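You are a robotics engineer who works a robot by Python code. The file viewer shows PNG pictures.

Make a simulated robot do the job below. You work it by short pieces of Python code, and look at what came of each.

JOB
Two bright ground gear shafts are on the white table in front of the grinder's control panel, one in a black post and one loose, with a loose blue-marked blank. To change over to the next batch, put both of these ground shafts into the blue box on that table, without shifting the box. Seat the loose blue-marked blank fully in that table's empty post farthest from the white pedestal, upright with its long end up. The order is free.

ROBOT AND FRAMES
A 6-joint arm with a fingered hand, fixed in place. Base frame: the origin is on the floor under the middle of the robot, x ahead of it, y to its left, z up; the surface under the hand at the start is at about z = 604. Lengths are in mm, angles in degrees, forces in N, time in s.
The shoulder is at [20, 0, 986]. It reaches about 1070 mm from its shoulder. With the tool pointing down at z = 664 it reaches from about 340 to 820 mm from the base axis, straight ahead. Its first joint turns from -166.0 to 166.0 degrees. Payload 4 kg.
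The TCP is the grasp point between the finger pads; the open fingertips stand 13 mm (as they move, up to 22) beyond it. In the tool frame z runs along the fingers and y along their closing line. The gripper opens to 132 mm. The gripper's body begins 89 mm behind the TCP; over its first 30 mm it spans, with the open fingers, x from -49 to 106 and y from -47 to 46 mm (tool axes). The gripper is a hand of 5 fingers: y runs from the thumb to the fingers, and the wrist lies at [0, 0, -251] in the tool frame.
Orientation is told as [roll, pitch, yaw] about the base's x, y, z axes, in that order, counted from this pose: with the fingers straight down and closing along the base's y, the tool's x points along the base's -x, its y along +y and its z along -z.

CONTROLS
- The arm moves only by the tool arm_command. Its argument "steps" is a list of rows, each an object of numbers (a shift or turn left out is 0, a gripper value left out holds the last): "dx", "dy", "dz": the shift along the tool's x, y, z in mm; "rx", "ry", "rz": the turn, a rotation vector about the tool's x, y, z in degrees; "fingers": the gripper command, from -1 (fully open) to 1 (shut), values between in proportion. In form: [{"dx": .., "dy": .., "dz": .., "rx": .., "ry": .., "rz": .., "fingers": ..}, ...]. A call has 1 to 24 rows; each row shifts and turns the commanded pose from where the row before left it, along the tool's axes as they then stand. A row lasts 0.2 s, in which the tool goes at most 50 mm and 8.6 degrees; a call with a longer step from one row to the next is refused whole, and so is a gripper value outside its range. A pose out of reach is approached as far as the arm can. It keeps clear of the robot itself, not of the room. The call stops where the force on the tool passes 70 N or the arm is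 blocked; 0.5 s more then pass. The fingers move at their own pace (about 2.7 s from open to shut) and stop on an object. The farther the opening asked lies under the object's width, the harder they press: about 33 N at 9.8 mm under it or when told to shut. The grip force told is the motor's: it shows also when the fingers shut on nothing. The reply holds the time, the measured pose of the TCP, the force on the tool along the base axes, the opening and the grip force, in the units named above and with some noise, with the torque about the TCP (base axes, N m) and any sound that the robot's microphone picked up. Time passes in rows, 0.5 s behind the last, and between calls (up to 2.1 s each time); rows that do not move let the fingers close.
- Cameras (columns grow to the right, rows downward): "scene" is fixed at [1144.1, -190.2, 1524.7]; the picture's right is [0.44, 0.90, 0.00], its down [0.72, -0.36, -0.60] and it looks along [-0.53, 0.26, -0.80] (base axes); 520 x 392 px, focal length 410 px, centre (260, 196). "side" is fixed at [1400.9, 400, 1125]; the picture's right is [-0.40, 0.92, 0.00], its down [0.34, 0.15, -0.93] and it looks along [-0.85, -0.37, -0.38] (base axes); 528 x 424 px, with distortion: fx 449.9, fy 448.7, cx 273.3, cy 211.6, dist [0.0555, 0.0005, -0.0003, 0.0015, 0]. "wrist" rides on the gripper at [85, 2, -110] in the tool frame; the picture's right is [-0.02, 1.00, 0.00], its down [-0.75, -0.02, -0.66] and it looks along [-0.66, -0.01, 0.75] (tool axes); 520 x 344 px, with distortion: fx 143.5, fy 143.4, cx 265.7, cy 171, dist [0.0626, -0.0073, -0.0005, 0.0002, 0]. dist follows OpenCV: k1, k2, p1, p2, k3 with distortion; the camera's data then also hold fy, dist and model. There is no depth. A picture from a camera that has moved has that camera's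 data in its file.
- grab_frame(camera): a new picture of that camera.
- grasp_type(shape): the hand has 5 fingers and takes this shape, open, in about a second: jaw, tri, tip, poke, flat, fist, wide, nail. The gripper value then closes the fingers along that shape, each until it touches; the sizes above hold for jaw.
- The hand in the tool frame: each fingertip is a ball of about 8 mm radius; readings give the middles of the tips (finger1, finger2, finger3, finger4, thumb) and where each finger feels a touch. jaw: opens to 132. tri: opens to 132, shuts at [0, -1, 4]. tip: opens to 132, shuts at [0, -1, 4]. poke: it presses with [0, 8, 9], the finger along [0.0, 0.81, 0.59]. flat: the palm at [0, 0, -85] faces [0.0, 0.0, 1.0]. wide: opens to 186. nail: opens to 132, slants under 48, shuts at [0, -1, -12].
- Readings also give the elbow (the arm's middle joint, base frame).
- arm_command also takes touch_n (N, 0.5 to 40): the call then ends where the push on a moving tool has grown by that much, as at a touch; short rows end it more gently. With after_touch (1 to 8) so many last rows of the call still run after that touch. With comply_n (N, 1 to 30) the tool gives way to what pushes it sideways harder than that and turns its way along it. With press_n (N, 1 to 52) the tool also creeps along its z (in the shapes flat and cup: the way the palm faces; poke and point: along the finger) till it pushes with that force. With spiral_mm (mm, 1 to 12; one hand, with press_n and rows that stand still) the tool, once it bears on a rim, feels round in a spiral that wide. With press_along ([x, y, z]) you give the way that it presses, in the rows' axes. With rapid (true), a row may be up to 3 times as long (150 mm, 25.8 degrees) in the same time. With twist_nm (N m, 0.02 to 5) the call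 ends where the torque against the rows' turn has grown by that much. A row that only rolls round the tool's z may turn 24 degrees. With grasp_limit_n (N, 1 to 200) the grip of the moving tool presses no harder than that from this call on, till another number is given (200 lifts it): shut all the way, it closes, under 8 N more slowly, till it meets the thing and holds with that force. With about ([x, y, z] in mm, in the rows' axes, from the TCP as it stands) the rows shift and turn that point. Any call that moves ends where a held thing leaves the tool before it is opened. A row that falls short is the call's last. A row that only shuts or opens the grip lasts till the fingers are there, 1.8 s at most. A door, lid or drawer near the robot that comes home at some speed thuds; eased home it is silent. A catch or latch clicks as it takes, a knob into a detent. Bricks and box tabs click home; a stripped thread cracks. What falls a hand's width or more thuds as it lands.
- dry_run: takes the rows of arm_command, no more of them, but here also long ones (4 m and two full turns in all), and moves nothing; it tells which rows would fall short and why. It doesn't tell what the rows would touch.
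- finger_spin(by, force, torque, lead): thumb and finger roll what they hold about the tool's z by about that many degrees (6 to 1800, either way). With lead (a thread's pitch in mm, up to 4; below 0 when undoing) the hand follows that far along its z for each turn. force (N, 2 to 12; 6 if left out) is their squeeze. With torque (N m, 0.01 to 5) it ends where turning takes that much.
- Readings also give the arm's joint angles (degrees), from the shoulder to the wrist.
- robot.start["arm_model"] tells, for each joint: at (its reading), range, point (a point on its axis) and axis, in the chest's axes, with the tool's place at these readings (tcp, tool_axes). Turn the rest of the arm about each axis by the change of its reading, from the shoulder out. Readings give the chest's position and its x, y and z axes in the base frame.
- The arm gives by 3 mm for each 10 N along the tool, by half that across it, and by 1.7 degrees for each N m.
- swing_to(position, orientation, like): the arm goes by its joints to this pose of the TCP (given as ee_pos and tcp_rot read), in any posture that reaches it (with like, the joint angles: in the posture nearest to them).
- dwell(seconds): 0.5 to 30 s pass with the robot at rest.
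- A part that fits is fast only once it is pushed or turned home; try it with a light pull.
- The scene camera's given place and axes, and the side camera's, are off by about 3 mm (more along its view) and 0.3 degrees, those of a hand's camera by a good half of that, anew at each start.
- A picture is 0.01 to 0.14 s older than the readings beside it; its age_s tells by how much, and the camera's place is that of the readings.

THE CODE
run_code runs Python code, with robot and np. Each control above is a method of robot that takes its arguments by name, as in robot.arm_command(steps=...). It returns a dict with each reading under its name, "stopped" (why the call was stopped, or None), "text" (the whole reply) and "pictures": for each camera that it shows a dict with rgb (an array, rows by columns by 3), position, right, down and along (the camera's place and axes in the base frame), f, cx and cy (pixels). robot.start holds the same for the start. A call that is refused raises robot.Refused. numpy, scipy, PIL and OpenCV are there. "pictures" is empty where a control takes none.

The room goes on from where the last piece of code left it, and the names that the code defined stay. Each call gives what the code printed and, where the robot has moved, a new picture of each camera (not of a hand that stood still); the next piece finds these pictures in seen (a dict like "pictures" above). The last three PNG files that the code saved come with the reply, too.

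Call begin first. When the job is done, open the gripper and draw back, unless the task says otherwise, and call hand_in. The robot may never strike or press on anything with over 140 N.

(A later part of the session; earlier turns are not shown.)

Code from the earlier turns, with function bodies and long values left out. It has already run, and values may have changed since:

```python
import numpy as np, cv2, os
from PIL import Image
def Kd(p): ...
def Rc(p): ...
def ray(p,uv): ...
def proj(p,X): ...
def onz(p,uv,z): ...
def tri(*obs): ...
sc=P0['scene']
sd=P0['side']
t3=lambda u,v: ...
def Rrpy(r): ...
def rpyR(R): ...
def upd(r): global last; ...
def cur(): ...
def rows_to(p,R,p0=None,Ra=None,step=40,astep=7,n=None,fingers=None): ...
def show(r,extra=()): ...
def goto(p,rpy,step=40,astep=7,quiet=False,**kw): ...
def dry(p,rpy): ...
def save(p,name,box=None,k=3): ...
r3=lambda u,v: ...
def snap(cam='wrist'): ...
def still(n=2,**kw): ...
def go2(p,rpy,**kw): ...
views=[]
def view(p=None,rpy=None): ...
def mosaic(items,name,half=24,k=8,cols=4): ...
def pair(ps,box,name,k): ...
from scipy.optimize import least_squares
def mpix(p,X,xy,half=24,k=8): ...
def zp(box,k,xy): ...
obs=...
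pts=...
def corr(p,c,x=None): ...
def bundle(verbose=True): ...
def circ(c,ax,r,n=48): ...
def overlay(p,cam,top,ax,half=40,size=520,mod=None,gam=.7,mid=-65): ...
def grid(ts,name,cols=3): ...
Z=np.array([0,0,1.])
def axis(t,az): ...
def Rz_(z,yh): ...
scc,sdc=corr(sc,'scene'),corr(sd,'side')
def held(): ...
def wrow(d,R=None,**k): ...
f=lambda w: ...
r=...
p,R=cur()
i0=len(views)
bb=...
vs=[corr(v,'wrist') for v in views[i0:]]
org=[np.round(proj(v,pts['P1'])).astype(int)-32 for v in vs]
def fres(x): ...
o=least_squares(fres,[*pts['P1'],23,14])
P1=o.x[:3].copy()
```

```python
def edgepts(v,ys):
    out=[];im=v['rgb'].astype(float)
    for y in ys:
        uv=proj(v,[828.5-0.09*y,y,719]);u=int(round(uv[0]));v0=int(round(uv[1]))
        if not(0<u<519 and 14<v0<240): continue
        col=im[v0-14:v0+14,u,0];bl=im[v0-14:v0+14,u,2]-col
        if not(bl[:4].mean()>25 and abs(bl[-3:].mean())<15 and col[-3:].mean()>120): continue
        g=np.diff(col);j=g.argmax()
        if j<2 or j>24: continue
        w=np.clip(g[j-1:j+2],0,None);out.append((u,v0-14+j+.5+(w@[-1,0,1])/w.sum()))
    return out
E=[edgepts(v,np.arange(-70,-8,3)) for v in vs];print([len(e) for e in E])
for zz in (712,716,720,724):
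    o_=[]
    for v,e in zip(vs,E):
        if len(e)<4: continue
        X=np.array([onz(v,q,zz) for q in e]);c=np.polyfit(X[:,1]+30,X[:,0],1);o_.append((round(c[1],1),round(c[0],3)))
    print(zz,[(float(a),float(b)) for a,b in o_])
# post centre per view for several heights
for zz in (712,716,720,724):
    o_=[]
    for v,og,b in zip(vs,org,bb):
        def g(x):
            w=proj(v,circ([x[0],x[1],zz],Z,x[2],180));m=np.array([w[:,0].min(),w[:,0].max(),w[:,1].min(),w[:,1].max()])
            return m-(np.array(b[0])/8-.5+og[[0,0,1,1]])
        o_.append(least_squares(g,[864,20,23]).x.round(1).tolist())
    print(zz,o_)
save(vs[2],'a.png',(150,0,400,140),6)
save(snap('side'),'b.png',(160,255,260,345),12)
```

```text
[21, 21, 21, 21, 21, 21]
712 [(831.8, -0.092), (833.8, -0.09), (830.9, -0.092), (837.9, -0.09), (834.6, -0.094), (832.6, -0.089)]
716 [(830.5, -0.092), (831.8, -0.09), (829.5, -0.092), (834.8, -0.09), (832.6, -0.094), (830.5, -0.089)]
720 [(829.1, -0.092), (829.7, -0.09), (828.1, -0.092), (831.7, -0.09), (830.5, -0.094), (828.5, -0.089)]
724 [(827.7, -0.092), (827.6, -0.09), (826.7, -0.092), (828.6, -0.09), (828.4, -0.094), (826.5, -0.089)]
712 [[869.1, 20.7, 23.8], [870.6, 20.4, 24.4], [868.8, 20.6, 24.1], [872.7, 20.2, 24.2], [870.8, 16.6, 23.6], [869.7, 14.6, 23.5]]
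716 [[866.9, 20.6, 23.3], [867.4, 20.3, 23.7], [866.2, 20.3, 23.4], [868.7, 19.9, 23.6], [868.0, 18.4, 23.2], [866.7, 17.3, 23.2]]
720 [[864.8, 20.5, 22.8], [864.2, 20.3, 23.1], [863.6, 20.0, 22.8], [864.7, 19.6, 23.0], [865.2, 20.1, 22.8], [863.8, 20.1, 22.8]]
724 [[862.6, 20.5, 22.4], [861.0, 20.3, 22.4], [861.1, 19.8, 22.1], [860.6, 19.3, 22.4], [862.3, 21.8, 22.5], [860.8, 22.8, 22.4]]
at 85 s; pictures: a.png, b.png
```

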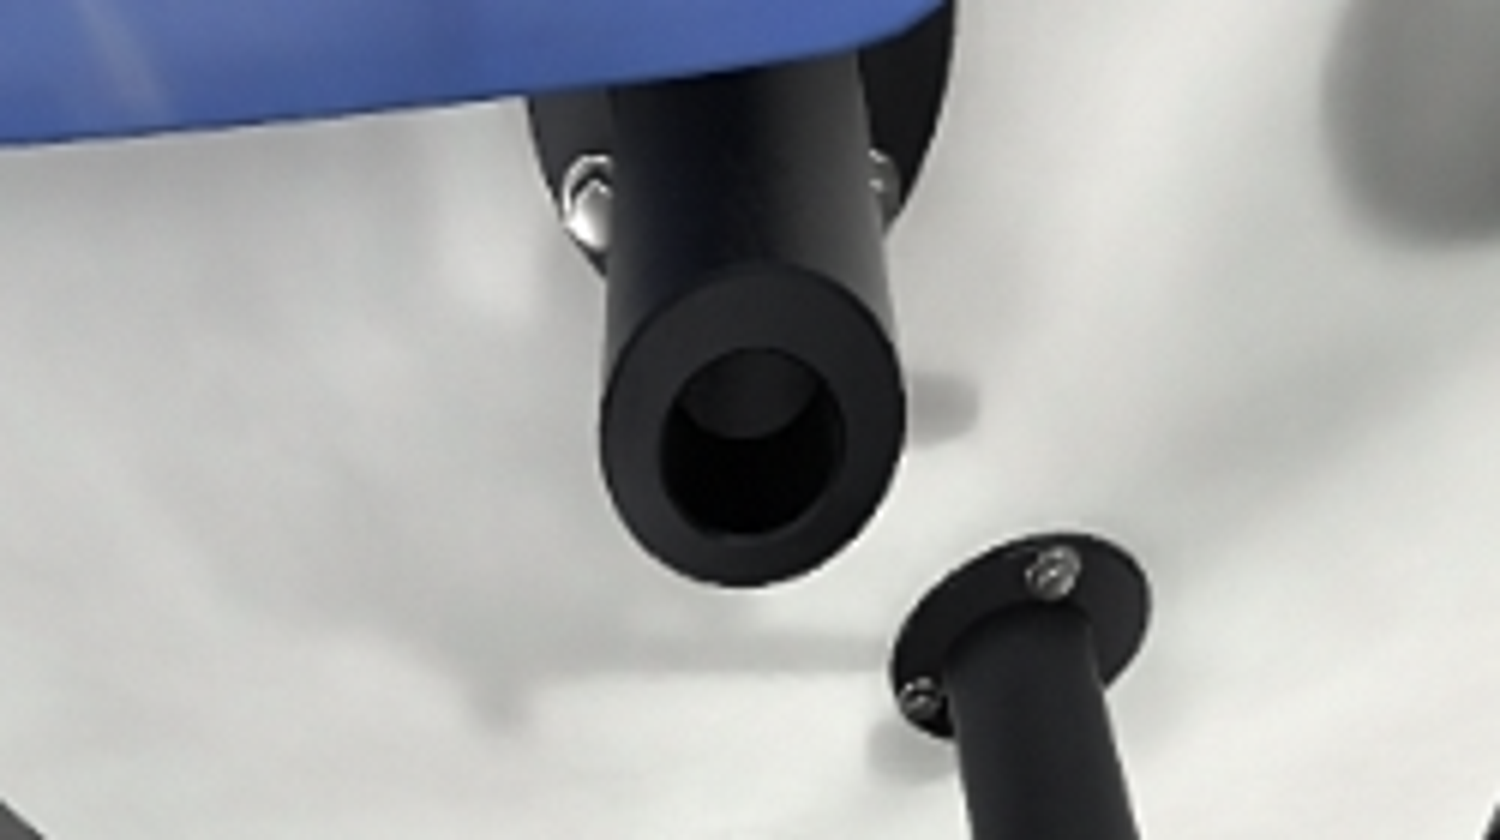

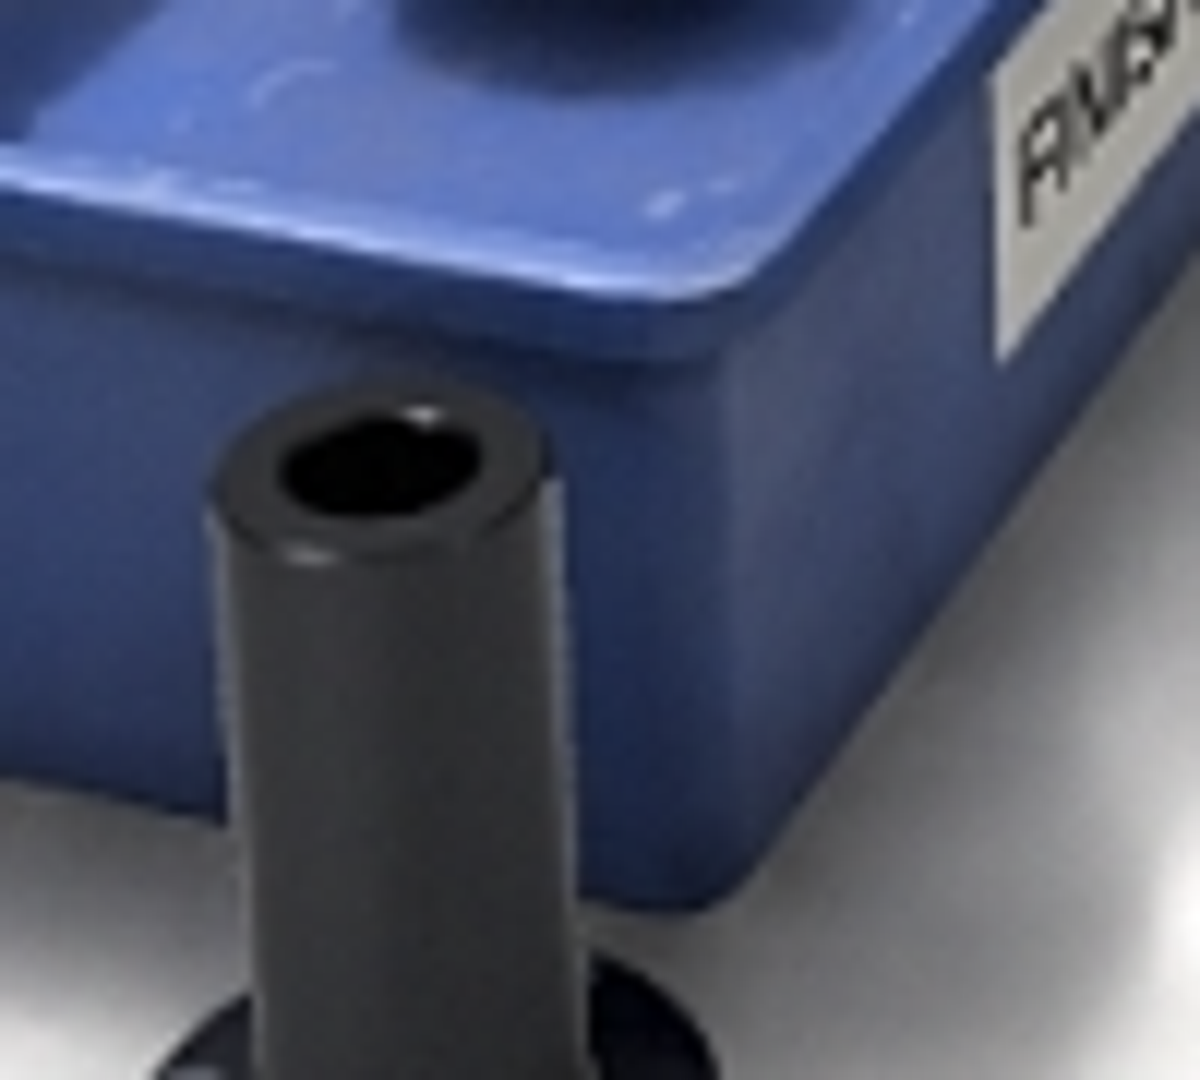

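```python
def shift(p,q,box):
    a,b=[cv2.cvtColor(x['rgb'],cv2.COLOR_RGB2GRAY)[box[1]:box[3],box[0]:box[2]].astype(np.float32) for x in (p,q)]
    w=np.eye(2,3,dtype=np.float32)
    c,w=cv2.findTransformECC(a,b,w,cv2.MOTION_TRANSLATION,(3,100,1e-6),None,3);return w[:,2].round(2),round(c,3)
def boxcheck():
    S,C=snap('side'),snap('scene')
    print('box shift px',shift(sd,S,(75,240,130,315)),shift(sd,S,(235,195,295,290)),shift(sc,C,(150,315,200,355)),shift(sc,C,(95,185,125,225)))
boxcheck()
RC=Rrpy([0,-15,14.3]);topC=pts['C'].copy()
gC=topC+[0,0,-54]-4*RC[:,2]
r=go2(gC+[0,0,75],RC,step=15);show(r)
r=goto(gC,RC,step=10,touch_n=6);r=go2(gC,RC);show(r)
grid([overlay(snap(),'wrist',topC,Z,90),overlay(snap('side'),'side',topC,Z,64),overlay(snap('scene'),'scene',topC,Z,48)],'a.png')
```

```text
box shift px (array([ 0.01, -0.02], dtype=float32), 0.999) (array([-0.05,  0.01], dtype=float32), 0.946) (array([ 0.02, -0.01], dtype=float32), 1.0) (array([ 0.09, -0.02], dtype=float32), 0.999)
{'time': 87.1, 'ee_pos': [803.4, 206.8, 844.8], 'tcp_rot': [0.0, -14.8, 14.5], 'wrist_force': [0.6, -0.2, 0.4], 'moment': [0.0, -0.01, 0.01], 'width': 69.5, 'grasp_force': 0.0, 'stopped': None}
{'time': 90.5, 'ee_pos': [803.0, 205.5, 769.5], 'tcp_rot': [0.0, -14.8, 14.5], 'wrist_force': [1.1, 0.1, -0.5], 'moment': [0.0, 0.02, -0.02], 'width': 69.5, 'grasp_force': 0.1, 'stopped': None}
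{'time': 92.2, 'ee_pos': [802.3, 204.6, 769.4], 'tcp_rot': [0.3, -15.1, 14.4], 'wrist_force': [0.6, 0.0, 1.1], 'moment': [0.0, -0.01, 0.02], 'width': 69.5, 'grasp_force': 0.1, 'stopped': None}
at 92 s; pictures: scene, wrist, side, a.png
```

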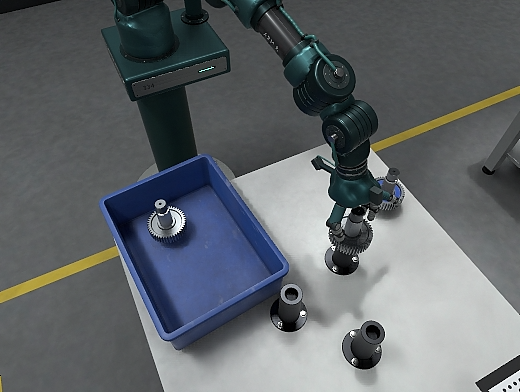

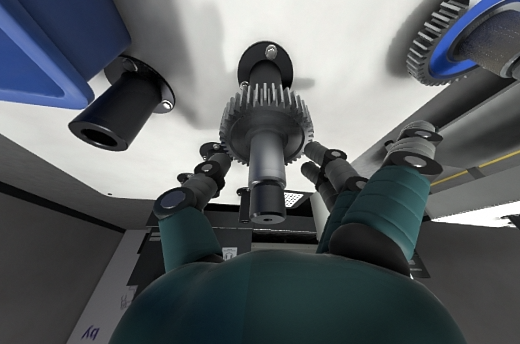

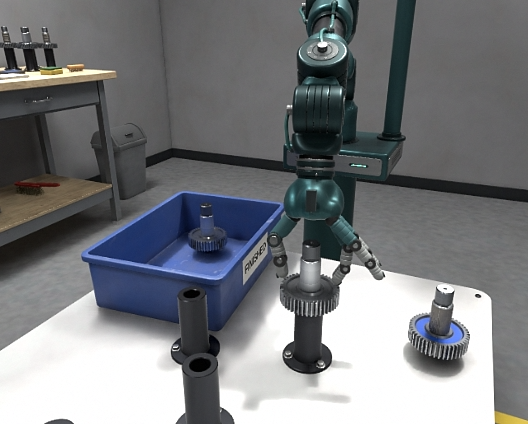

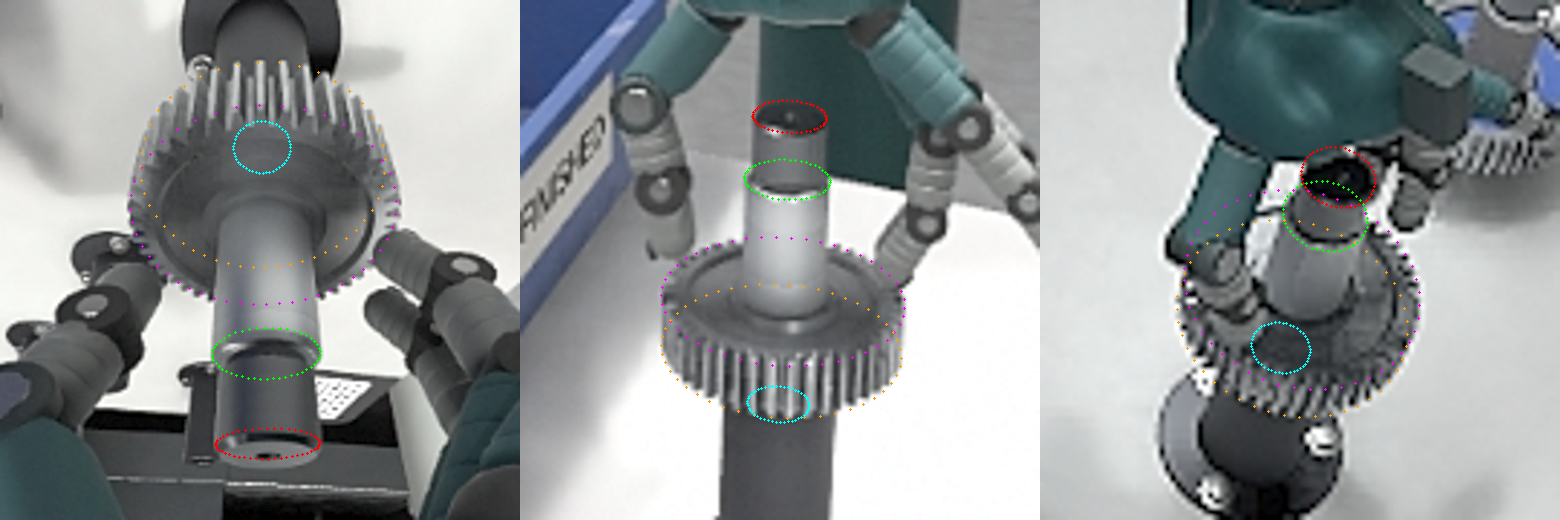

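```python
vC=snap();q=corr(vC,'wrist');uv=proj(q,topC-65*Z);u0,v0=int(uv[0])-90,int(uv[1])-90
cpx=(u0+267.5/(520/180)-.5,v0+455/(520/180)-.5)
obs+=[('C',vC,cpx,'wrist'),('C',views[9],(273+260/8-.5,98+263/8-.5),'wrist'),('C',views[10],(236+257/8-.5,101+254/8-.5),'wrist')]
for j in range(6):
    v=vs[j];og=org[j];b=bb[j];zz=720.5
    def g(x):
        w=proj(v,circ([x[0],x[1],zz],Z,x[2],180));m=np.array([w[:,0].min(),w[:,0].max(),w[:,1].min(),w[:,1].max()])
        return m-(np.array(b[0])/8-.5+og[[0,0,1,1]])
    x=least_squares(g,[864,20,23]).x
    obs.append(('P1',views[i0+j],tuple(proj(v,[x[0],x[1],zz])),'wrist'))
bundle()
print(cur())
mosaic([(corr(vC,'wrist'),pts['C']),(corr(vC,'wrist'),pts['P1'])],'a.png',half=40,k=8,cols=2)
```

```text
wrist [-1.34 -2.36  2.73  0.16 -0.24  0.21] [0.48 1.35 1.28 0.15 0.13 0.1 ]
side [ 0.4  -0.8  -2.24  0.13 -0.3  -0.02] [1.8  2.4  1.78 0.19 0.14 0.13]
scene [ 1.55 -1.87  2.96  0.37  0.07 -0.23] [2.4  2.74 2.57 0.16 0.14 0.18]
A0 [518.7 349.6 729.9] [0.5 0.5 2.2]
A [519.8 348.1 715.1] [0.3 0.3 2. ]
H [476.8 468.3 600.9] [0.6 0.8 2.5]
B [702.8 403.4 730. ] [0.6 0.5 1.9]
C [804.  204.8 820.3] [0.7 0.4 1.7]
P1 [865.8  20.  716.1] [0.8 0.3 1.9]
P2 [1006.   124.3  716.5] [1.2 0.8 1.9]
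[('A0', 'wr', (-0.1, -0.1)), ('A', 'wr', (0.5, 0.5)), ('A', 'wr', (0.1, -0.3)), ('A', 'wr', (0.0, -0.1)), ('A', 'wr', (-0.9, -0.1)), ('H', 'wr', (-0.3, 0.0)), ('H', 'wr', (0.7, 0.2)), ('H', 'wr', (-0.0, 0.1)), ('H', 'wr', (-0.0, -0.1)), ('B', 'wr', (-0.7, 0.5)), ('B', 'wr', (0.5, 0.5)), ('B', 'wr', (0.1, -0.0)), ('B', 'wr', (-0.1, -0.1)), ('A0', 'si', (0.1, -0.0)), ('B', 'si', (-0.0, 0.1)), ('H', 'si', (-0.0, 0.0)), ('C', 'si', (-0.1, -0.2)), ('P1', 'si', (-0.0, 0.1)), ('P2', 'si', (0.1, -0.0)), ('A0', 'sc', (0.1, 0.0)), ('B', 'sc', (-0.0, -0.0)), ('H', 'sc', (-0.2, 0.2)), ('C', 'sc', (0.1, -0.1)), ('P1', 'sc', (0.0, -0.2)), ('P2', 'sc', (-0.0, 0.1)), ('C', 'wr', (-0.2, -0.3)), ('C', 'wr', (0.1, -0.1)), ('C', 'wr', (0.2, 1.3)), ('P1', 'wr', (-0.3, -0.1)), ('P1', 'wr', (-0.2, 0.1)), ('P1', 'wr', (0.2, 0.1)), ('P1', 'wr', (0.3, -0.1)), ('P1', 'wr', (-0.2, -0.4)), ('P1', 'wr', (0.1, 0.2))]
(array([802.3, 204.6, 769.4]), array([[-0.93514053, -0.25000762,  0.25101469],
       [-0.24010328,  0.96823067,  0.06985542],
       [-0.26050451,  0.00505518, -0.9654594 ]]))
at 92 s; pictures: a.png
```

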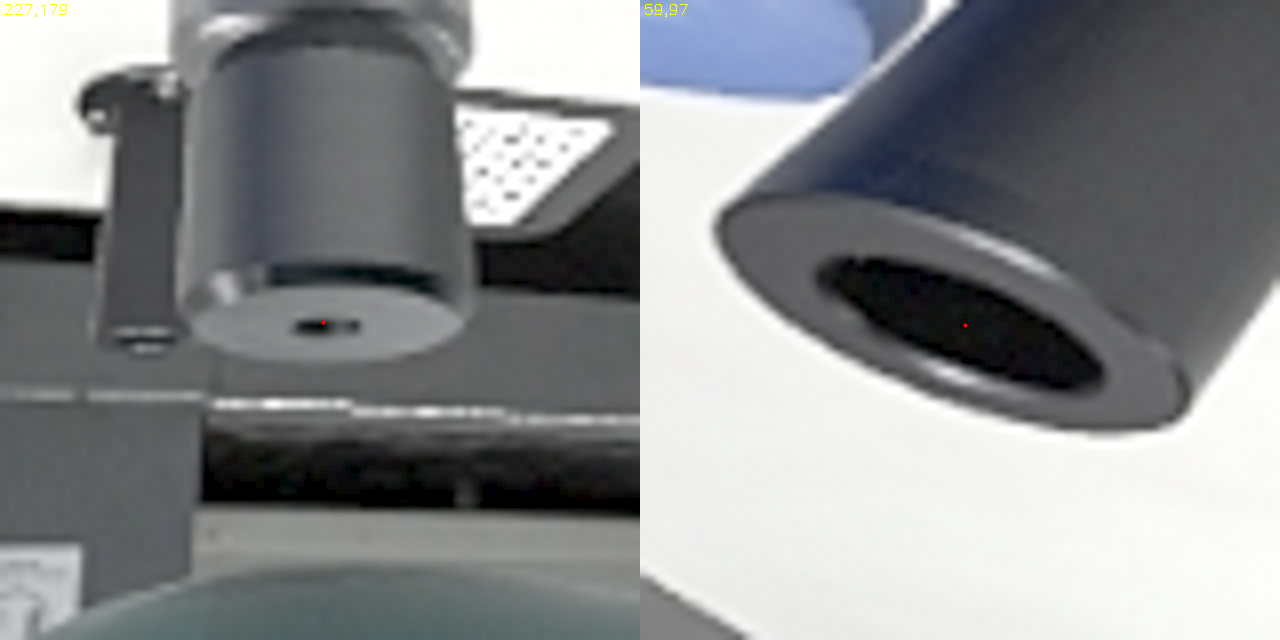

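```python
r=upd(robot.arm_command(steps=[wrow([0.6,0,0]),{'fingers':0.35},{},{'fingers':0.5},{},{'fingers':1},{},{}]));r=still(3);print(r['text'])
vCg=snap();pC,RCg=cur()
for i in range(6):
    r=upd(robot.arm_command(steps=[wrow([0,0,2.5],RCg)]*3+[{},{}]));print(r['ee_pos'],r['tcp_rot'],r['wrist_force'],r['moment'],r['width'],r['stopped'])
    if r['wrist_force'][2]<-26 or r['stopped']: break
r=still(3);print(r['text'])
p,R=cur();tt=pts['C']+(p-pC)
vCl=snap()
grid([overlay(vCg,'wrist',pts['C'],Z,90),overlay(vCl,'wrist',tt,Z,90),overlay(snap('side'),'side',tt,Z,56),overlay(snap('scene'),'scene',tt,Z,48)],'a.png',cols=2)
```

```text
time: 95.7
ee_pos: [803.1, 204.8, 769.6]
tcp_rot: [0.4, -15.1, 14.3]
wrist_force: [1.3, -2.0, 0.3]
mean force: [1.02, -1.28, 0.24]
moment: [0.01, 0.03, 0.05]
width: 27.6
grasp_force: 32.9
shape: tri
fingertips: [[35.4, 78.3, 2.7], [11.9, 19.5, 4.7], [-12.1, 18.2, 3.3], [-34.6, 84.8, 2.2], [0.5, -23.3, 1.9]]
touch: [-, [9.3, 15.3, 4.2], [-8.8, 14.4, 3.2], -, [0.1, -15.9, 2.2]]
joint angles: [-14.4, 61.5, 0.0, 60.3, -0.7, 43.1, -89.5]
elbow: [426.7, 102.0, 1169.8]
joints allow a turn about the tool's z of: [260.0, -80.0]
chest position: [-0.9, 0.0, 986.0]
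chest axes: [[1.0, 0.0, 0.0], [0.0, 1.0, 0.0], [0.0, 0.0, 1.0]]
[802.1, 205.4, 771.7] [0.4, -15.0, 14.3] [-0.2, 0.3, -15.6] [-0.01, 0.04, 0.0] 26.8 None
[804.2, 204.8, 786.3] [0.3, -15.1, 14.4] [-0.1, 0.2, -16.1] [-0.01, 0.01, 0.03] 26.7 None
[804.4, 204.3, 792.9] [0.3, -15.1, 14.4] [-0.1, -0.3, -15.9] [-0.02, -0.02, -0.05] 26.7 None
[804.7, 204.6, 800.8] [0.3, -15.1, 14.4] [0.2, 0.0, -16.2] [-0.03, -0.02, 0.0] 26.7 None
[803.0, 204.9, 806.5] [0.3, -15.1, 14.4] [-0.4, 0.1, -17.0] [0.02, -0.01, -0.02] 26.1 None
[802.5, 204.3, 814.8] [0.3, -15.1, 14.4] [-0.2, -0.4, -16.2] [-0.02, 0.01, 0.0] 26.1 None
time: 103.2
ee_pos: [802.5, 204.4, 814.6]
tcp_rot: [0.3, -15.1, 14.4]
wrist_force: [0.2, 0.3, -15.7]
mean force: [-0.23, -0.02, -16.04]
moment: [0.02, 0.01, 0.03]
width: 26.1
grasp_force: 33.4
shape: tri
fingertips: [[35.1, 76.8, 3.3], [12.3, 20.1, 4.4], [-11.3, 18.6, 5.5], [-34.6, 84.8, 2.2], [-1.0, -21.7, 1.5]]
touch: [-, [9.1, 16.3, 5.6], [-8.8, 14.6, 4.7], -, [-0.7, -15.1, 2.5]]
joint angles: [-14.4, 58.4, 0.0, 59.5, -0.6, 47.1, -89.5]
elbow: [415.2, 104.5, 1188.7]
joints allow a turn about the tool's z of: [260.0, -80.0]
chest position: [-0.7, 0.1, 986.0]
chest axes: [[1.0, 0.0, -0.0003], [0.0, 1.0, -0.0001], [0.0003, 0.0001, 1.0]]
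at 103 s; pictures: scene, wrist, side, a.png
```

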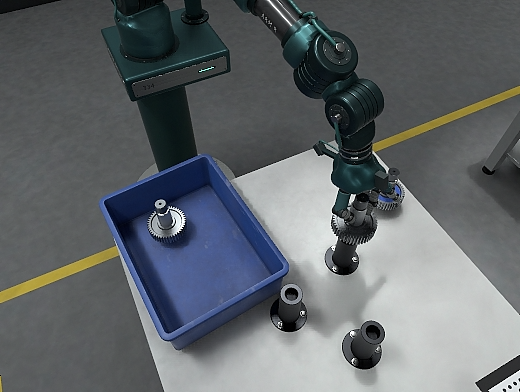

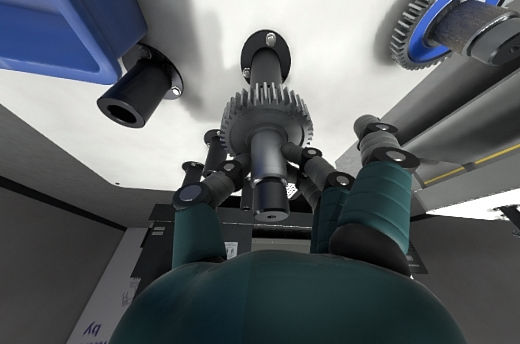

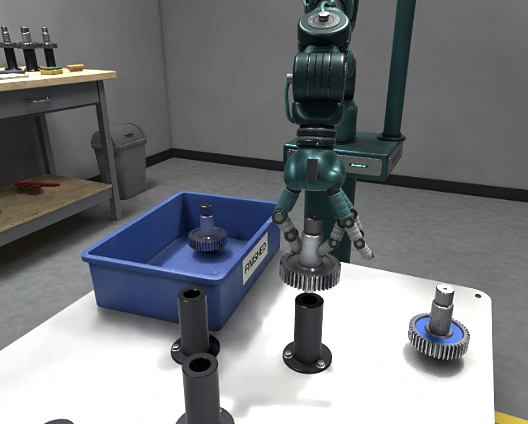

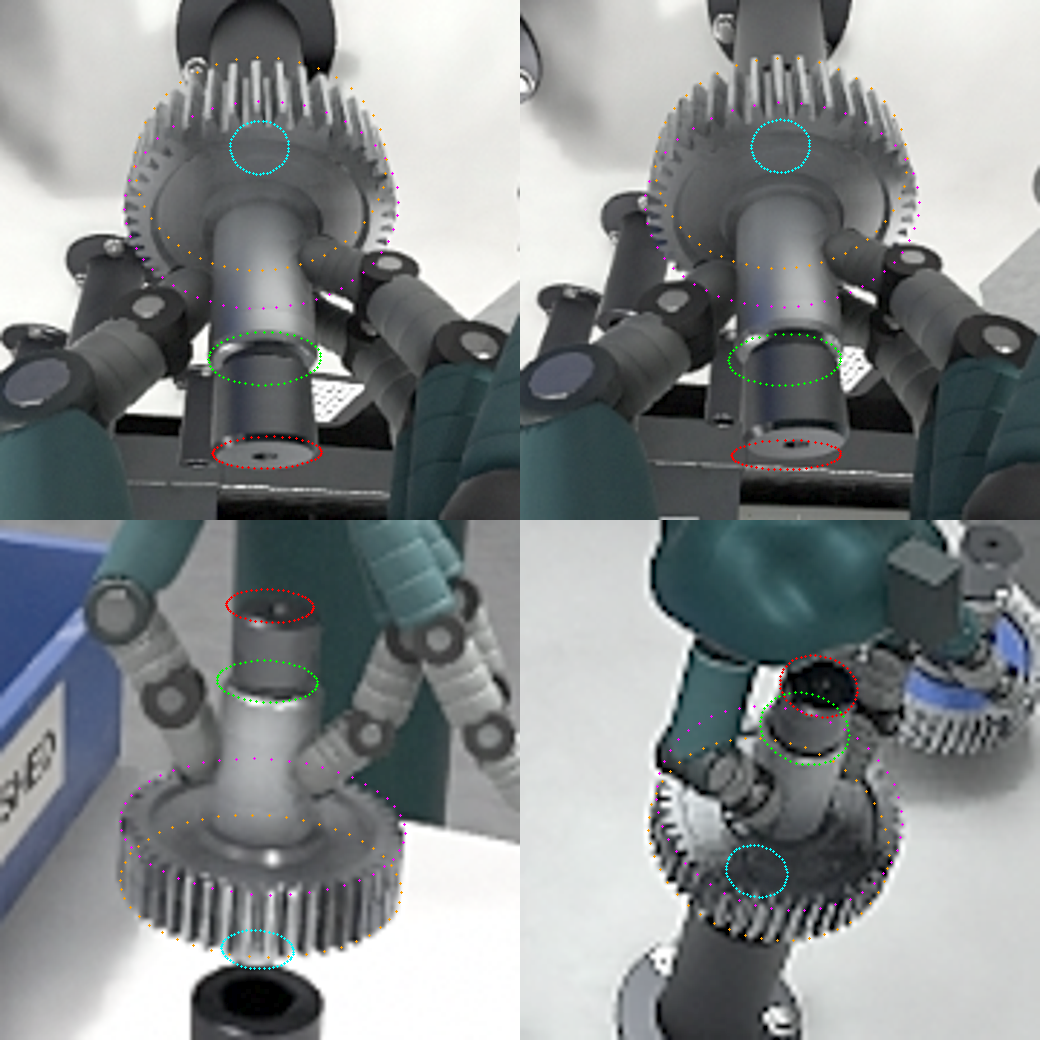

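```python
r=goto([790,195,865],[1.5,-15,12],step=15);assert held()
r=goto([725,-115,865],[2,-15,0],step=22);assert held()
r=still(2);show(r)
r=goto([725,-115,712],[2,-15,0],step=18);assert held()
r=still(2);show(r)
p,R=cur()
r=goto(p+[0,0,-38],R,step=2,touch_n=10)
r=still(3);show(r,['mean force'])
```

```text
{'time': 104.4, 'ee_pos': [789.9, 196.1, 864.5], 'tcp_rot': [1.6, -15.0, 11.9], 'wrist_force': [0.8, 0.5, -16.0], 'moment': [0.01, -0.01, 0.0], 'width': 26.1, 'grasp_force': 33.1, 'stopped': None}
{'time': 107.9, 'ee_pos': [725.2, -116.5, 867.2], 'tcp_rot': [1.9, -14.9, 0.1], 'wrist_force': [0.3, 0.4, -16.5], 'moment': [-0.02, 0.04, 0.0], 'width': 26.1, 'grasp_force': 32.5, 'stopped': None}
{'time': 108.4, 'ee_pos': [724.9, -116.5, 867.3], 'tcp_rot': [1.9, -14.9, 0.1], 'wrist_force': [-0.7, 0.0, -15.3], 'moment': [-0.01, 0.0, 0.01], 'width': 26.1, 'grasp_force': 33.4, 'stopped': None}
{'time': 110.9, 'ee_pos': [726.9, -114.1, 710.6], 'tcp_rot': [1.9, -14.9, 0.1], 'wrist_force': [0.1, -0.4, -15.3], 'moment': [-0.01, 0.02, -0.03], 'width': 26.1, 'grasp_force': 33.0, 'stopped': None}
{'time': 111.3, 'ee_pos': [727.0, -113.9, 710.7], 'tcp_rot': [1.9, -14.9, 0.1], 'wrist_force': [-0.1, 0.4, -16.4], 'moment': [-0.02, -0.03, 0.01], 'width': 26.1, 'grasp_force': 33.0, 'stopped': None}
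{'time': 115.1, 'ee_pos': [726.1, -114.6, 687.7], 'tcp_rot': [2.0, -14.8, 0.1], 'wrist_force': [0.0, 0.1, -13.7], 'moment': [-0.01, 0.03, 0.0], 'width': 26.2, 'grasp_force': 33.1, 'stopped': "stopped in row 16: the force on the tool changed by as much as was asked; the commanded pose now lies on the row's line, as far along as the tool got"}
{'time': 115.7, 'ee_pos': [726.4, -114.6, 687.7], 'tcp_rot': [1.9, -14.9, 0.1], 'wrist_force': [-0.3, -0.5, -14.8], 'moment': [0.03, 0.04, 0.0], 'width': 26.2, 'grasp_force': 32.9, 'stopped': None, 'mean force': [-0.12, -0.2, -14.3]}
at 116 s; pictures: scene, wrist, side
```

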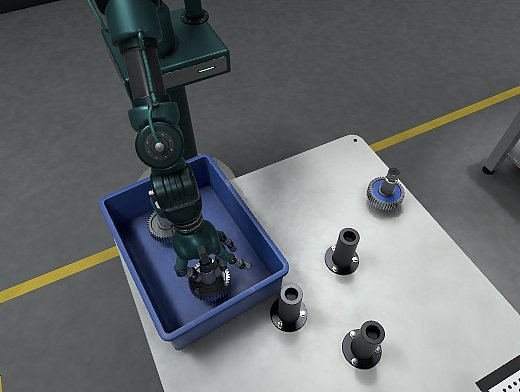

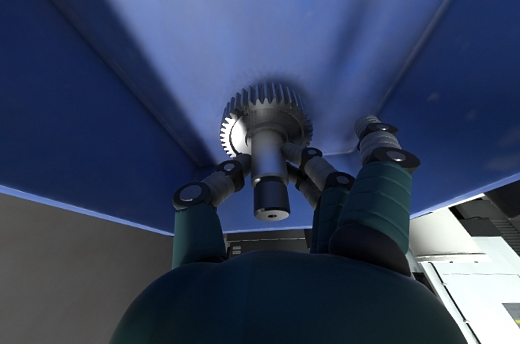

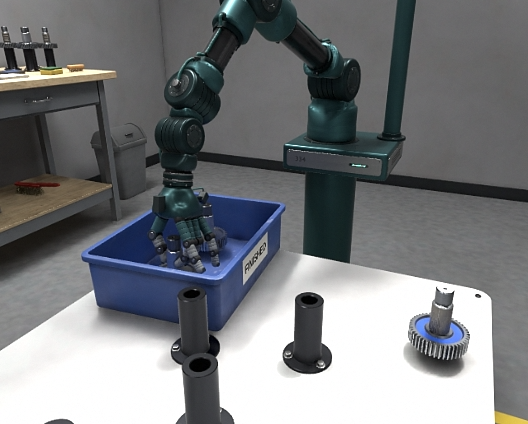

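```python
for i in range(7):
    r=upd(robot.arm_command(steps=[wrow([0,0,-1]),{},{},{}]));print(r['ee_pos'],r.get('mean force'))
    if r['mean force'][2]>-3.5: break
r=upd(robot.arm_command(steps=[{'fingers':f(20)},{},{'fingers':f(27)},{},{'fingers':f(34)},{},{},{'fingers':f(45)},{},{'fingers':f(70)},{},{}]));show(r)
save(snap(),'a.png',k=2)
p,R=cur()
r=goto(p+[0,0,80],R,step=12);r=goto(p+[0,0,190],R,step=25)
r=goto([700,300,880],[0,-15,25],step=35)
boxcheck()
```

```text
[726.8, -114.5, 687.0] [-0.27, 0.14, -13.56]
[726.4, -114.3, 686.8] [0.71, -1.12, -7.91]
[726.7, -114.4, 686.6] [0.39, -1.42, -4.92]
[726.2, -115.2, 686.4] [0.68, -1.2, -3.41]
{'time': 124.6, 'ee_pos': [723.8, -113.0, 686.2], 'tcp_rot': [2.1, -14.9, 0.0], 'wrist_force': [-0.2, 0.2, -0.2], 'moment': [-0.03, 0.02, 0.01], 'width': 67.9, 'grasp_force': 0.1, 'stopped': None}
{'time': 126.5, 'ee_pos': [724.9, -113.8, 762.7], 'tcp_rot': [1.8, -15.0, 0.0], 'wrist_force': [-0.9, -0.7, -0.4], 'moment': [0.0, 0.02, -0.04], 'width': 67.9, 'grasp_force': 0.1, 'stopped': None}
{'time': 128.0, 'ee_pos': [723.8, -112.3, 875.4], 'tcp_rot': [1.8, -15.0, 0.0], 'wrist_force': [0.1, -0.3, 0.2], 'moment': [0.0, -0.01, -0.02], 'width': 67.9, 'grasp_force': 0.1, 'stopped': None}
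{'time': 130.9, 'ee_pos': [700.5, 299.4, 879.0], 'tcp_rot': [0.2, -15.2, 24.8], 'wrist_force': [-0.2, -0.5, -0.8], 'moment': [-0.02, 0.0, 0.01], 'width': 68.1, 'grasp_force': 0.1, 'stopped': None}
box shift px (array([ 0.15, -0.06], dtype=float32), 0.999) (array([-0.12,  0.03], dtype=float32), 0.822) (array([ 0.09, -0.13], dtype=float32), 0.998) (array([ 0.12, -0.04], dtype=float32), 0.998)
at 131 s; pictures: scene, wrist, side, a.png
```

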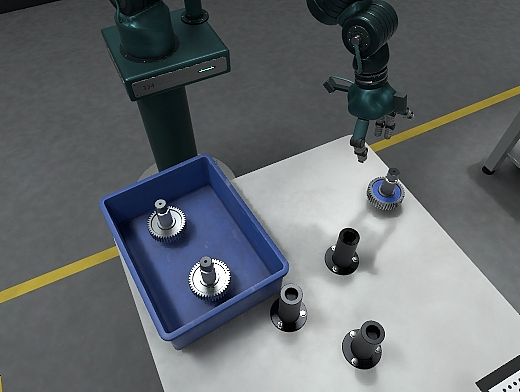

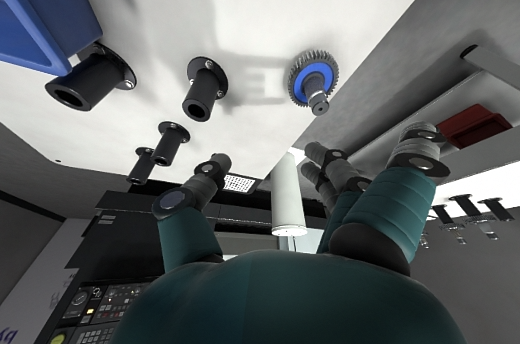

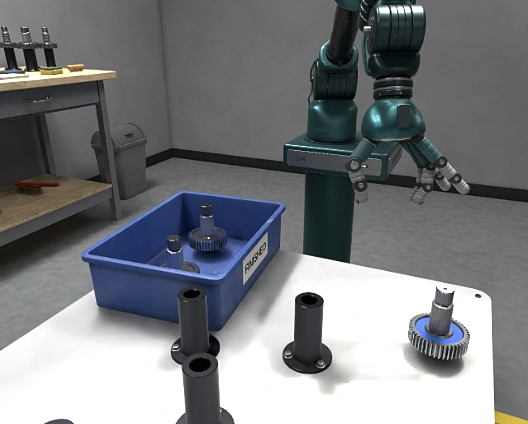

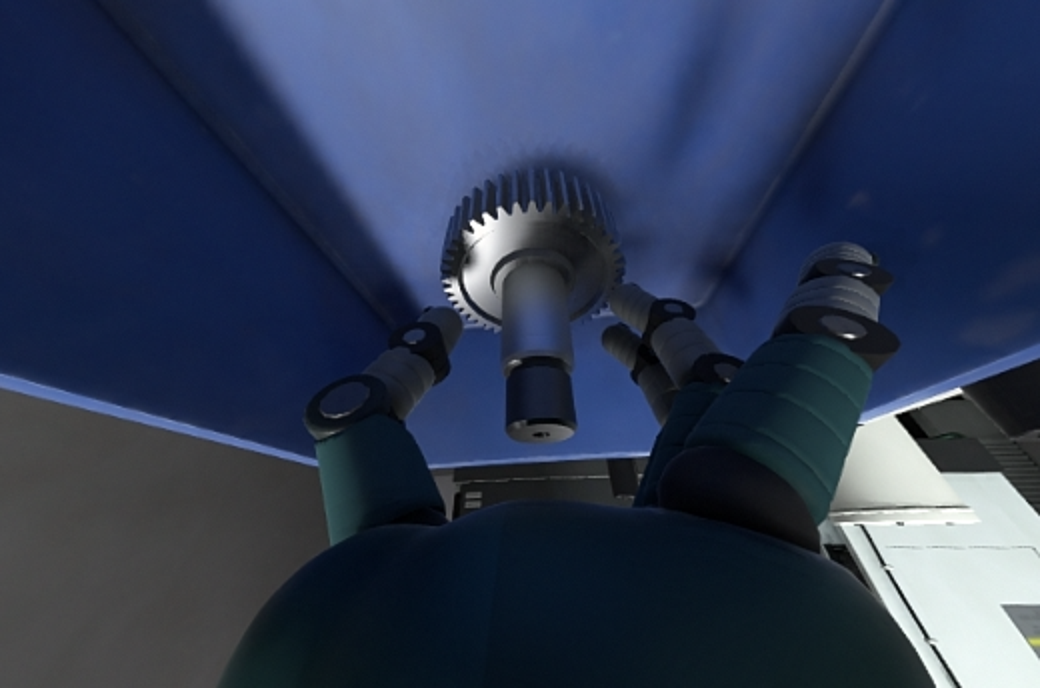

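```python
RB=Rrpy([0,-15,29.9]);topB=pts['B'].copy()
gB=topB+[0,0,-54]-4*RB[:,2]
r=upd(robot.arm_command(steps=[{'fingers':f(80)}]))
r=goto(gB+[0,0,150],RB,step=25)
r=go2(gB+[0,0,80],RB,step=12);show(r)
r=upd(robot.dwell(seconds=1))
vB=snap()
grid([overlay(vB,'wrist',topB,Z,64),overlay(snap('side'),'side',topB,Z,56),overlay(snap('scene'),'scene',topB,Z,48)],'a.png')
mosaic([(corr(vB,'wrist'),topB)],'b.png',cols=1,k=12)
```

```text
{'time': 133.2, 'ee_pos': [700.8, 402.1, 835.2], 'tcp_rot': [0.2, -14.8, 29.7], 'wrist_force': [-0.1, -0.1, -0.2], 'moment': [-0.03, 0.0, 0.0], 'width': 77.3, 'grasp_force': 0.1, 'stopped': None}
{'time': 136.1, 'ee_pos': [700.2, 404.5, 761.0], 'tcp_rot': [0.2, -14.9, 29.7], 'wrist_force': [-0.9, -0.1, -0.5], 'moment': [-0.03, -0.02, 0.0], 'width': 77.3, 'grasp_force': 0.1, 'stopped': None}
at 137 s; pictures: scene, wrist, side, a.png, b.png
```

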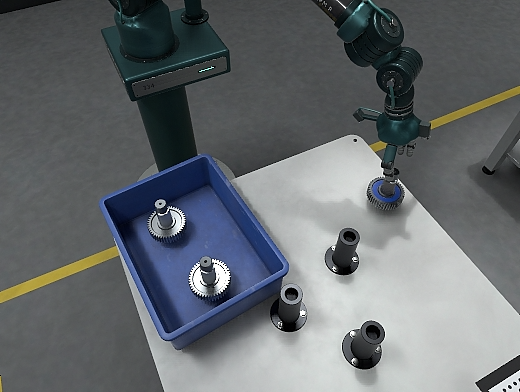

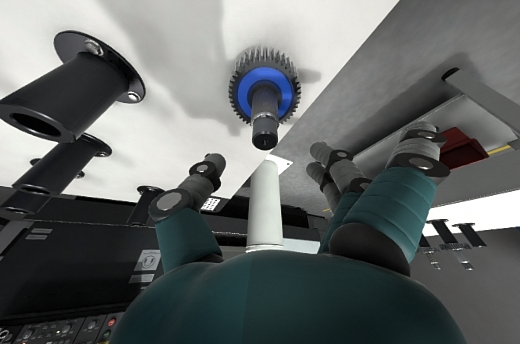

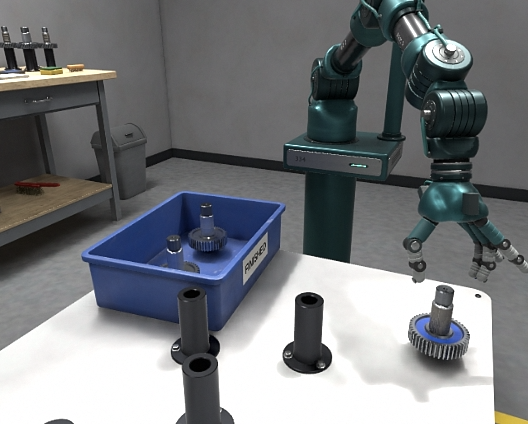

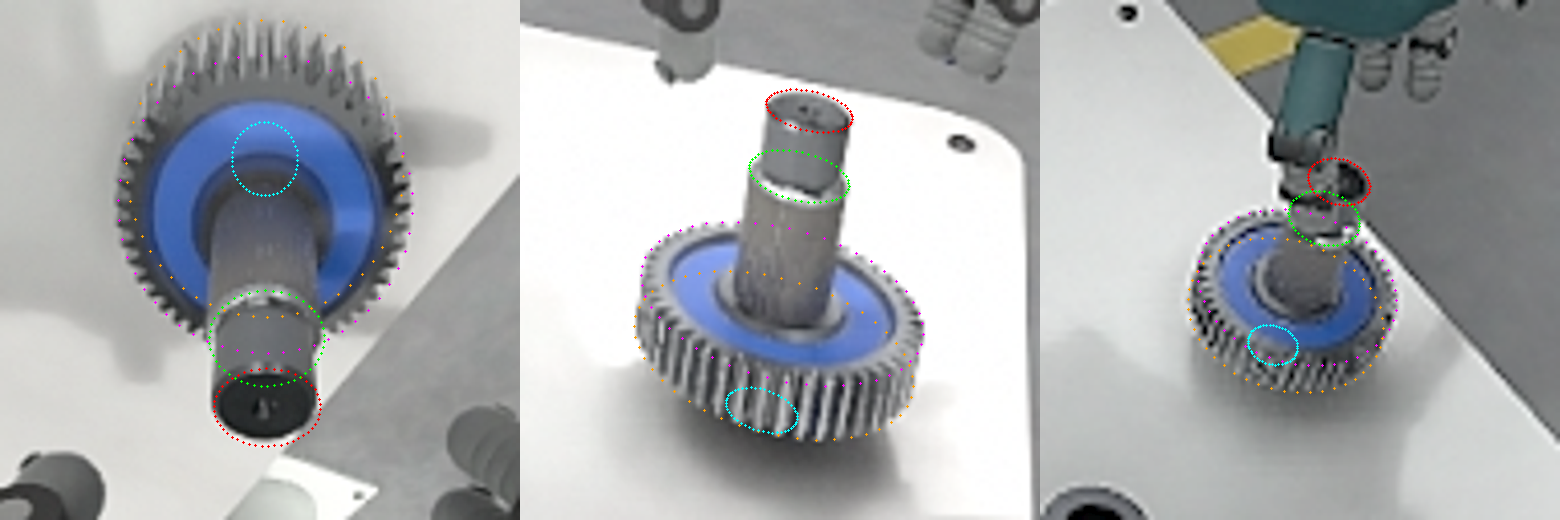

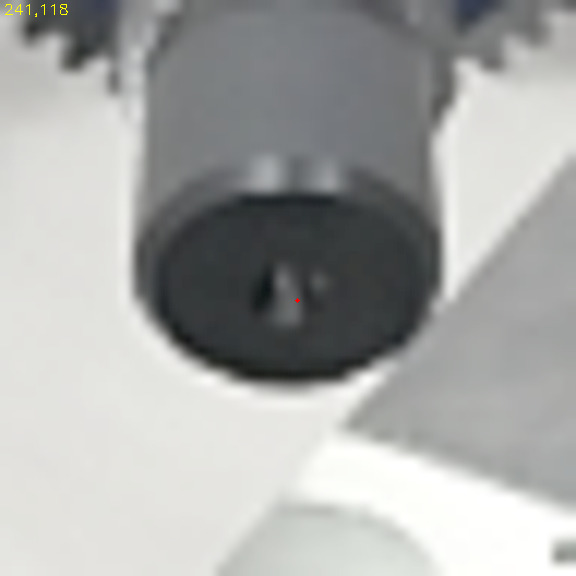

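```python
gB2=gB-0.7*RB[:,1]
r=goto(gB2,RB,step=10,touch_n=4);r=still(2);show(r)
def intool(v,uv,dist_x=None):
    q=corr(v,'wrist');return ray(q,uv)
vB2=snap()
grid([overlay(vB2,'wrist',topB,Z,90),overlay(vCg,'wrist',pts['C'],Z,90)],'a.png',cols=2)
p,R=cur();print('axis pt in tool',R.T@(topB+[0,0,-54]-p),' C was',RCg.T@(pts['C']+[0,0,-54]-pC))
Image.fromarray(np.hstack([v['rgb'][80:235,215:320] for v in (vB2,vCg)])).resize((1260,930),Image.BICUBIC).save('b.png')
```

```text
{'time': 140.8, 'ee_pos': [702.2, 403.5, 679.7], 'tcp_rot': [0.2, -14.8, 29.7], 'wrist_force': [-0.4, -0.8, -0.7], 'moment': [-0.04, 0.01, -0.01], 'width': 77.3, 'grasp_force': 0.0, 'stopped': None}
{'time': 141.2, 'ee_pos': [702.2, 403.5, 680.1], 'tcp_rot': [0.2, -14.9, 29.7], 'wrist_force': [1.0, -0.4, -0.6], 'moment': [-0.01, 0.01, 0.01], 'width': 77.3, 'grasp_force': 0.0, 'stopped': None}
axis pt in tool [ 0.61187839 -0.37358245  4.092647  ]  C was [ 0.02188313 -0.21620426  3.37958262]
at 141 s; pictures: scene, wrist, side, a.png, b.png
```

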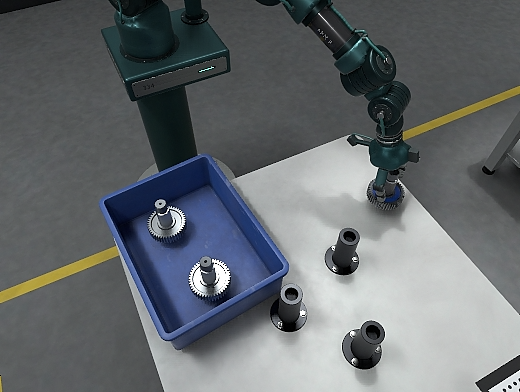

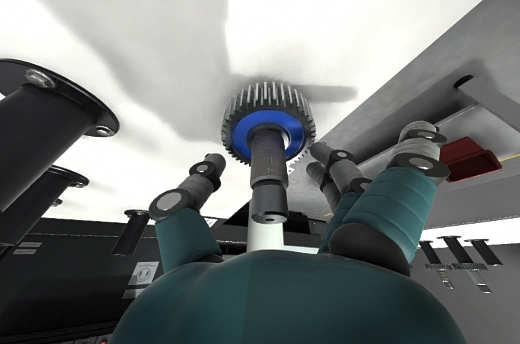

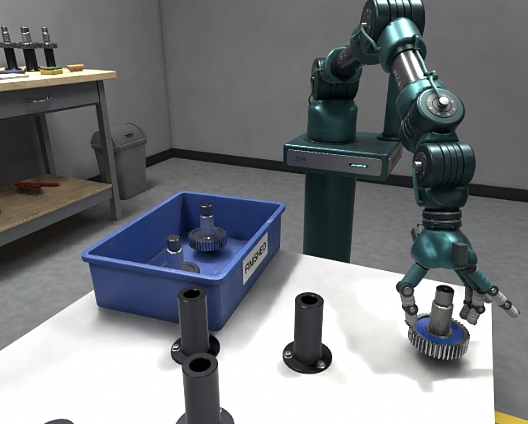

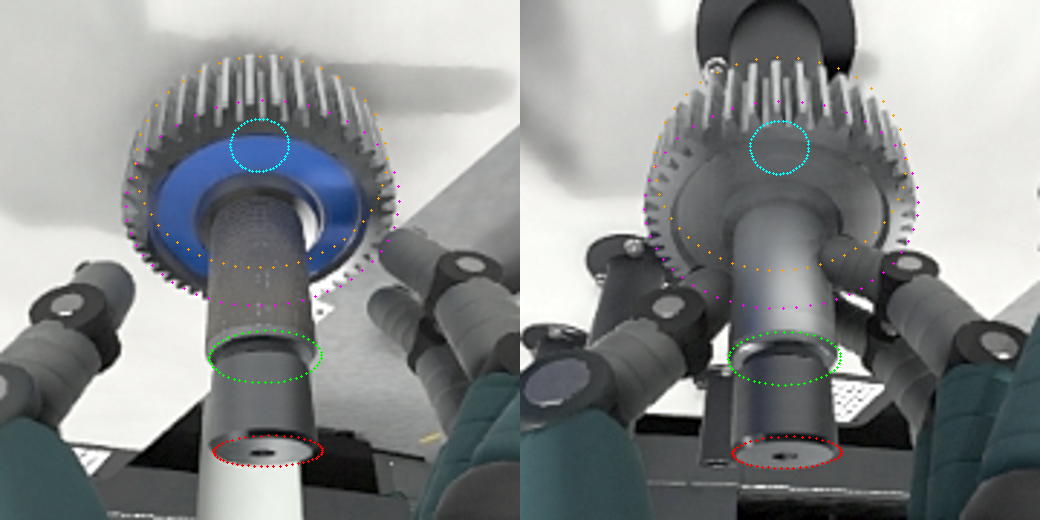

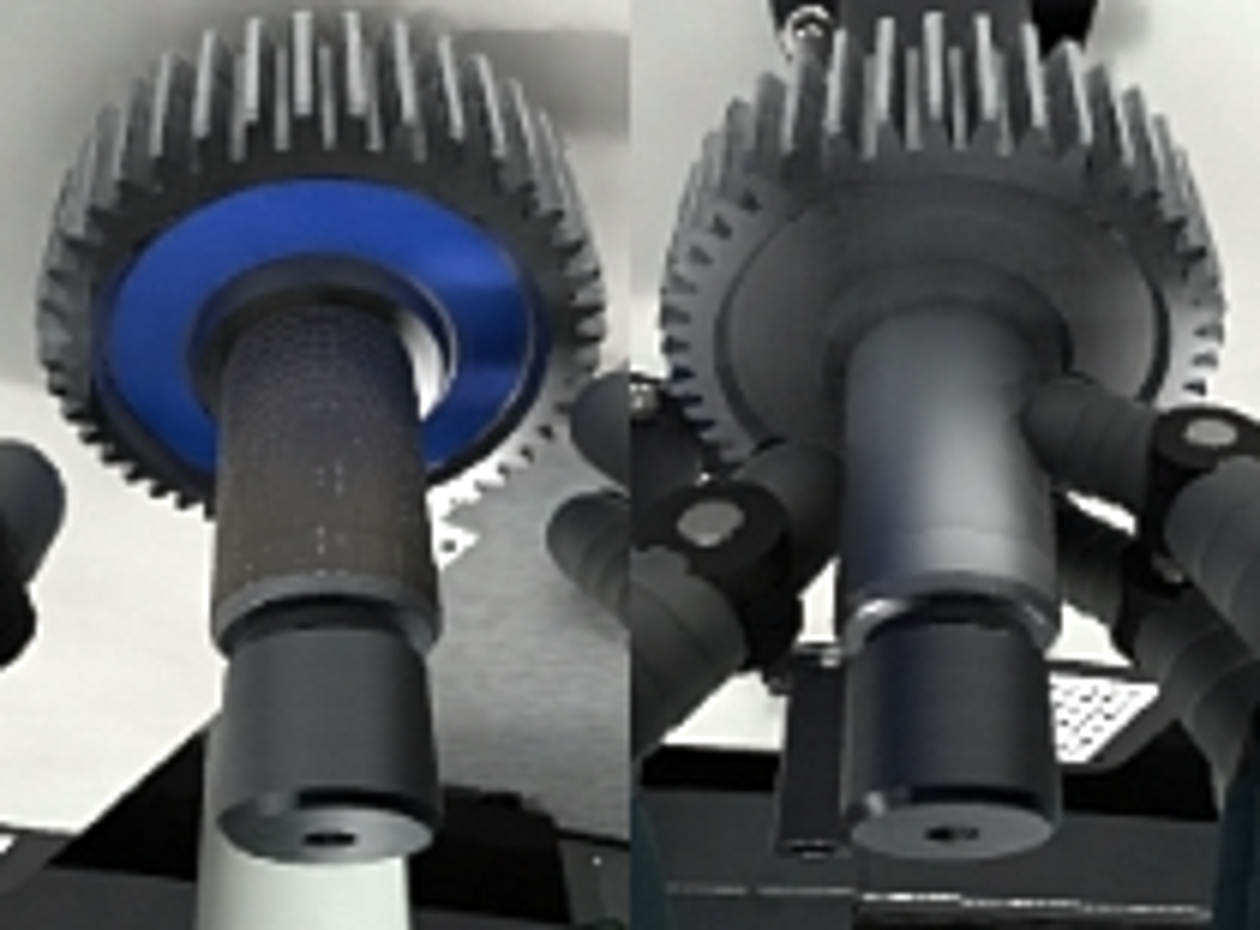

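```python
r=upd(robot.arm_command(steps=[{'fingers':f(45)},{},{'fingers':f(35)},{},{'fingers':f(28)},{},{'fingers':1},{},{}]));r=still(3);print(r['text'])
pB,RBg=cur();vBg=snap()
r=goto(pB+[0,0,30],RBg,step=5);assert held()
r=goto(pB+[-10,-10,165],RBg,step=15);assert held()
r=goto([810,200,850],[1,-15,14],step=18);assert held()
r=goto([862,20,840],[1.5,-15,1.3],step=15);assert held()
r=still(4);print(r['text'])
p,R=cur();tt=p+R@np.array([0.5,0.5,4])+[0,0,52]
vBh=snap();Sh=snap('side');Ch=snap('scene')
grid([overlay(vBh,'wrist',tt,Z,90),overlay(Sh,'side',tt,Z,56),overlay(Ch,'scene',tt,Z,48)],'a.png')
```

```text
time: 146.1
ee_pos: [702.4, 403.6, 679.8]
tcp_rot: [0.3, -15.1, 29.8]
wrist_force: [0.3, 0.2, -0.3]
mean force: [0.05, 0.23, 0.5]
moment: [0.05, 0.08, 0.03]
width: 28.3
grasp_force: 32.6
shape: tri
fingertips: [[35.5, 83.6, 2.2], [12.0, 21.6, 4.1], [-11.4, 18.9, 3.7], [-35.3, 78.8, 2.5], [0.3, -21.7, 1.4]]
touch: [-, [9.5, 17.3, 4.3], [-8.1, 14.7, 2.9], -, [0.5, -15.2, 2.4]]
joint angles: [-30.5, 66.5, 0.0, 65.1, 0.2, 33.4, -89.4]
elbow: [394.4, 220.3, 1128.5]
joints allow a turn about the tool's z of: [260.0, -80.0]
chest position: [-0.9, 0.0, 986.0]
chest axes: [[1.0, 0.0, 0.0], [0.0, 1.0, 0.0], [0.0, 0.0, 1.0]]
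{'time': 147.8, 'ee_pos': [702.1, 402.2, 709.9], 'tcp_rot': [-0.2, -15.1, 29.7], 'wrist_force': [0.7, 0.0, -16.7], 'moment': [-0.01, -0.02, 0.0], 'width': 27.4, 'grasp_force': 32.3, 'stopped': None}
{'time': 150.1, 'ee_pos': [692.4, 392.6, 845.6], 'tcp_rot': [0.2, -14.9, 29.8], 'wrist_force': [-0.1, -0.1, -16.3], 'moment': [-0.01, -0.03, -0.03], 'width': 27.0, 'grasp_force': 32.8, 'stopped': None}
{'time': 153.1, 'ee_pos': [811.2, 202.0, 849.9], 'tcp_rot': [1.2, -14.9, 14.2], 'wrist_force': [-0.6, 0.5, -17.1], 'moment': [-0.02, -0.03, -0.02], 'width': 26.8, 'grasp_force': 33.2, 'stopped': None}
{'time': 156.2, 'ee_pos': [861.7, 19.2, 837.3], 'tcp_rot': [1.7, -15.2, 1.4], 'wrist_force': [-0.7, -0.3, -16.0], 'moment': [-0.02, 0.01, -0.02], 'width': 26.7, 'grasp_force': 32.9, 'stopped': None}
time: 157.1
ee_pos: [861.6, 19.2, 837.3]
tcp_rot: [1.4, -15.3, 1.3]
wrist_force: [0.6, 0.1, -16.8]
mean force: [-0.07, -0.12, -16.27]
moment: [-0.03, -0.03, -0.04]
width: 26.7
grasp_force: 33.4
shape: tri
fingertips: [[35.5, 83.6, 2.2], [12.0, 21.4, 5.2], [-11.7, 18.2, 5.0], [-34.5, 79.1, 3.8], [0.3, -21.7, 1.4]]
touch: [-, [10.8, 16.8, 4.4], [-7.3, 15.4, 4.9], -, [0.7, -14.1, 1.9]]
joint angles: [-0.5, 63.1, 0.0, 45.4, -3.2, 56.2, -88.1]
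elbow: [444.8, 4.3, 1156.3]
joints allow a turn about the tool's z of: [260.0, -80.0]
chest position: [-0.6, 0.0, 986.0]
chest axes: [[1.0, 0.0, -0.0003], [0.0, 1.0, 0.0], [0.0003, 0.0, 1.0]]
at 157 s; pictures: scene, wrist, side, a.png
```

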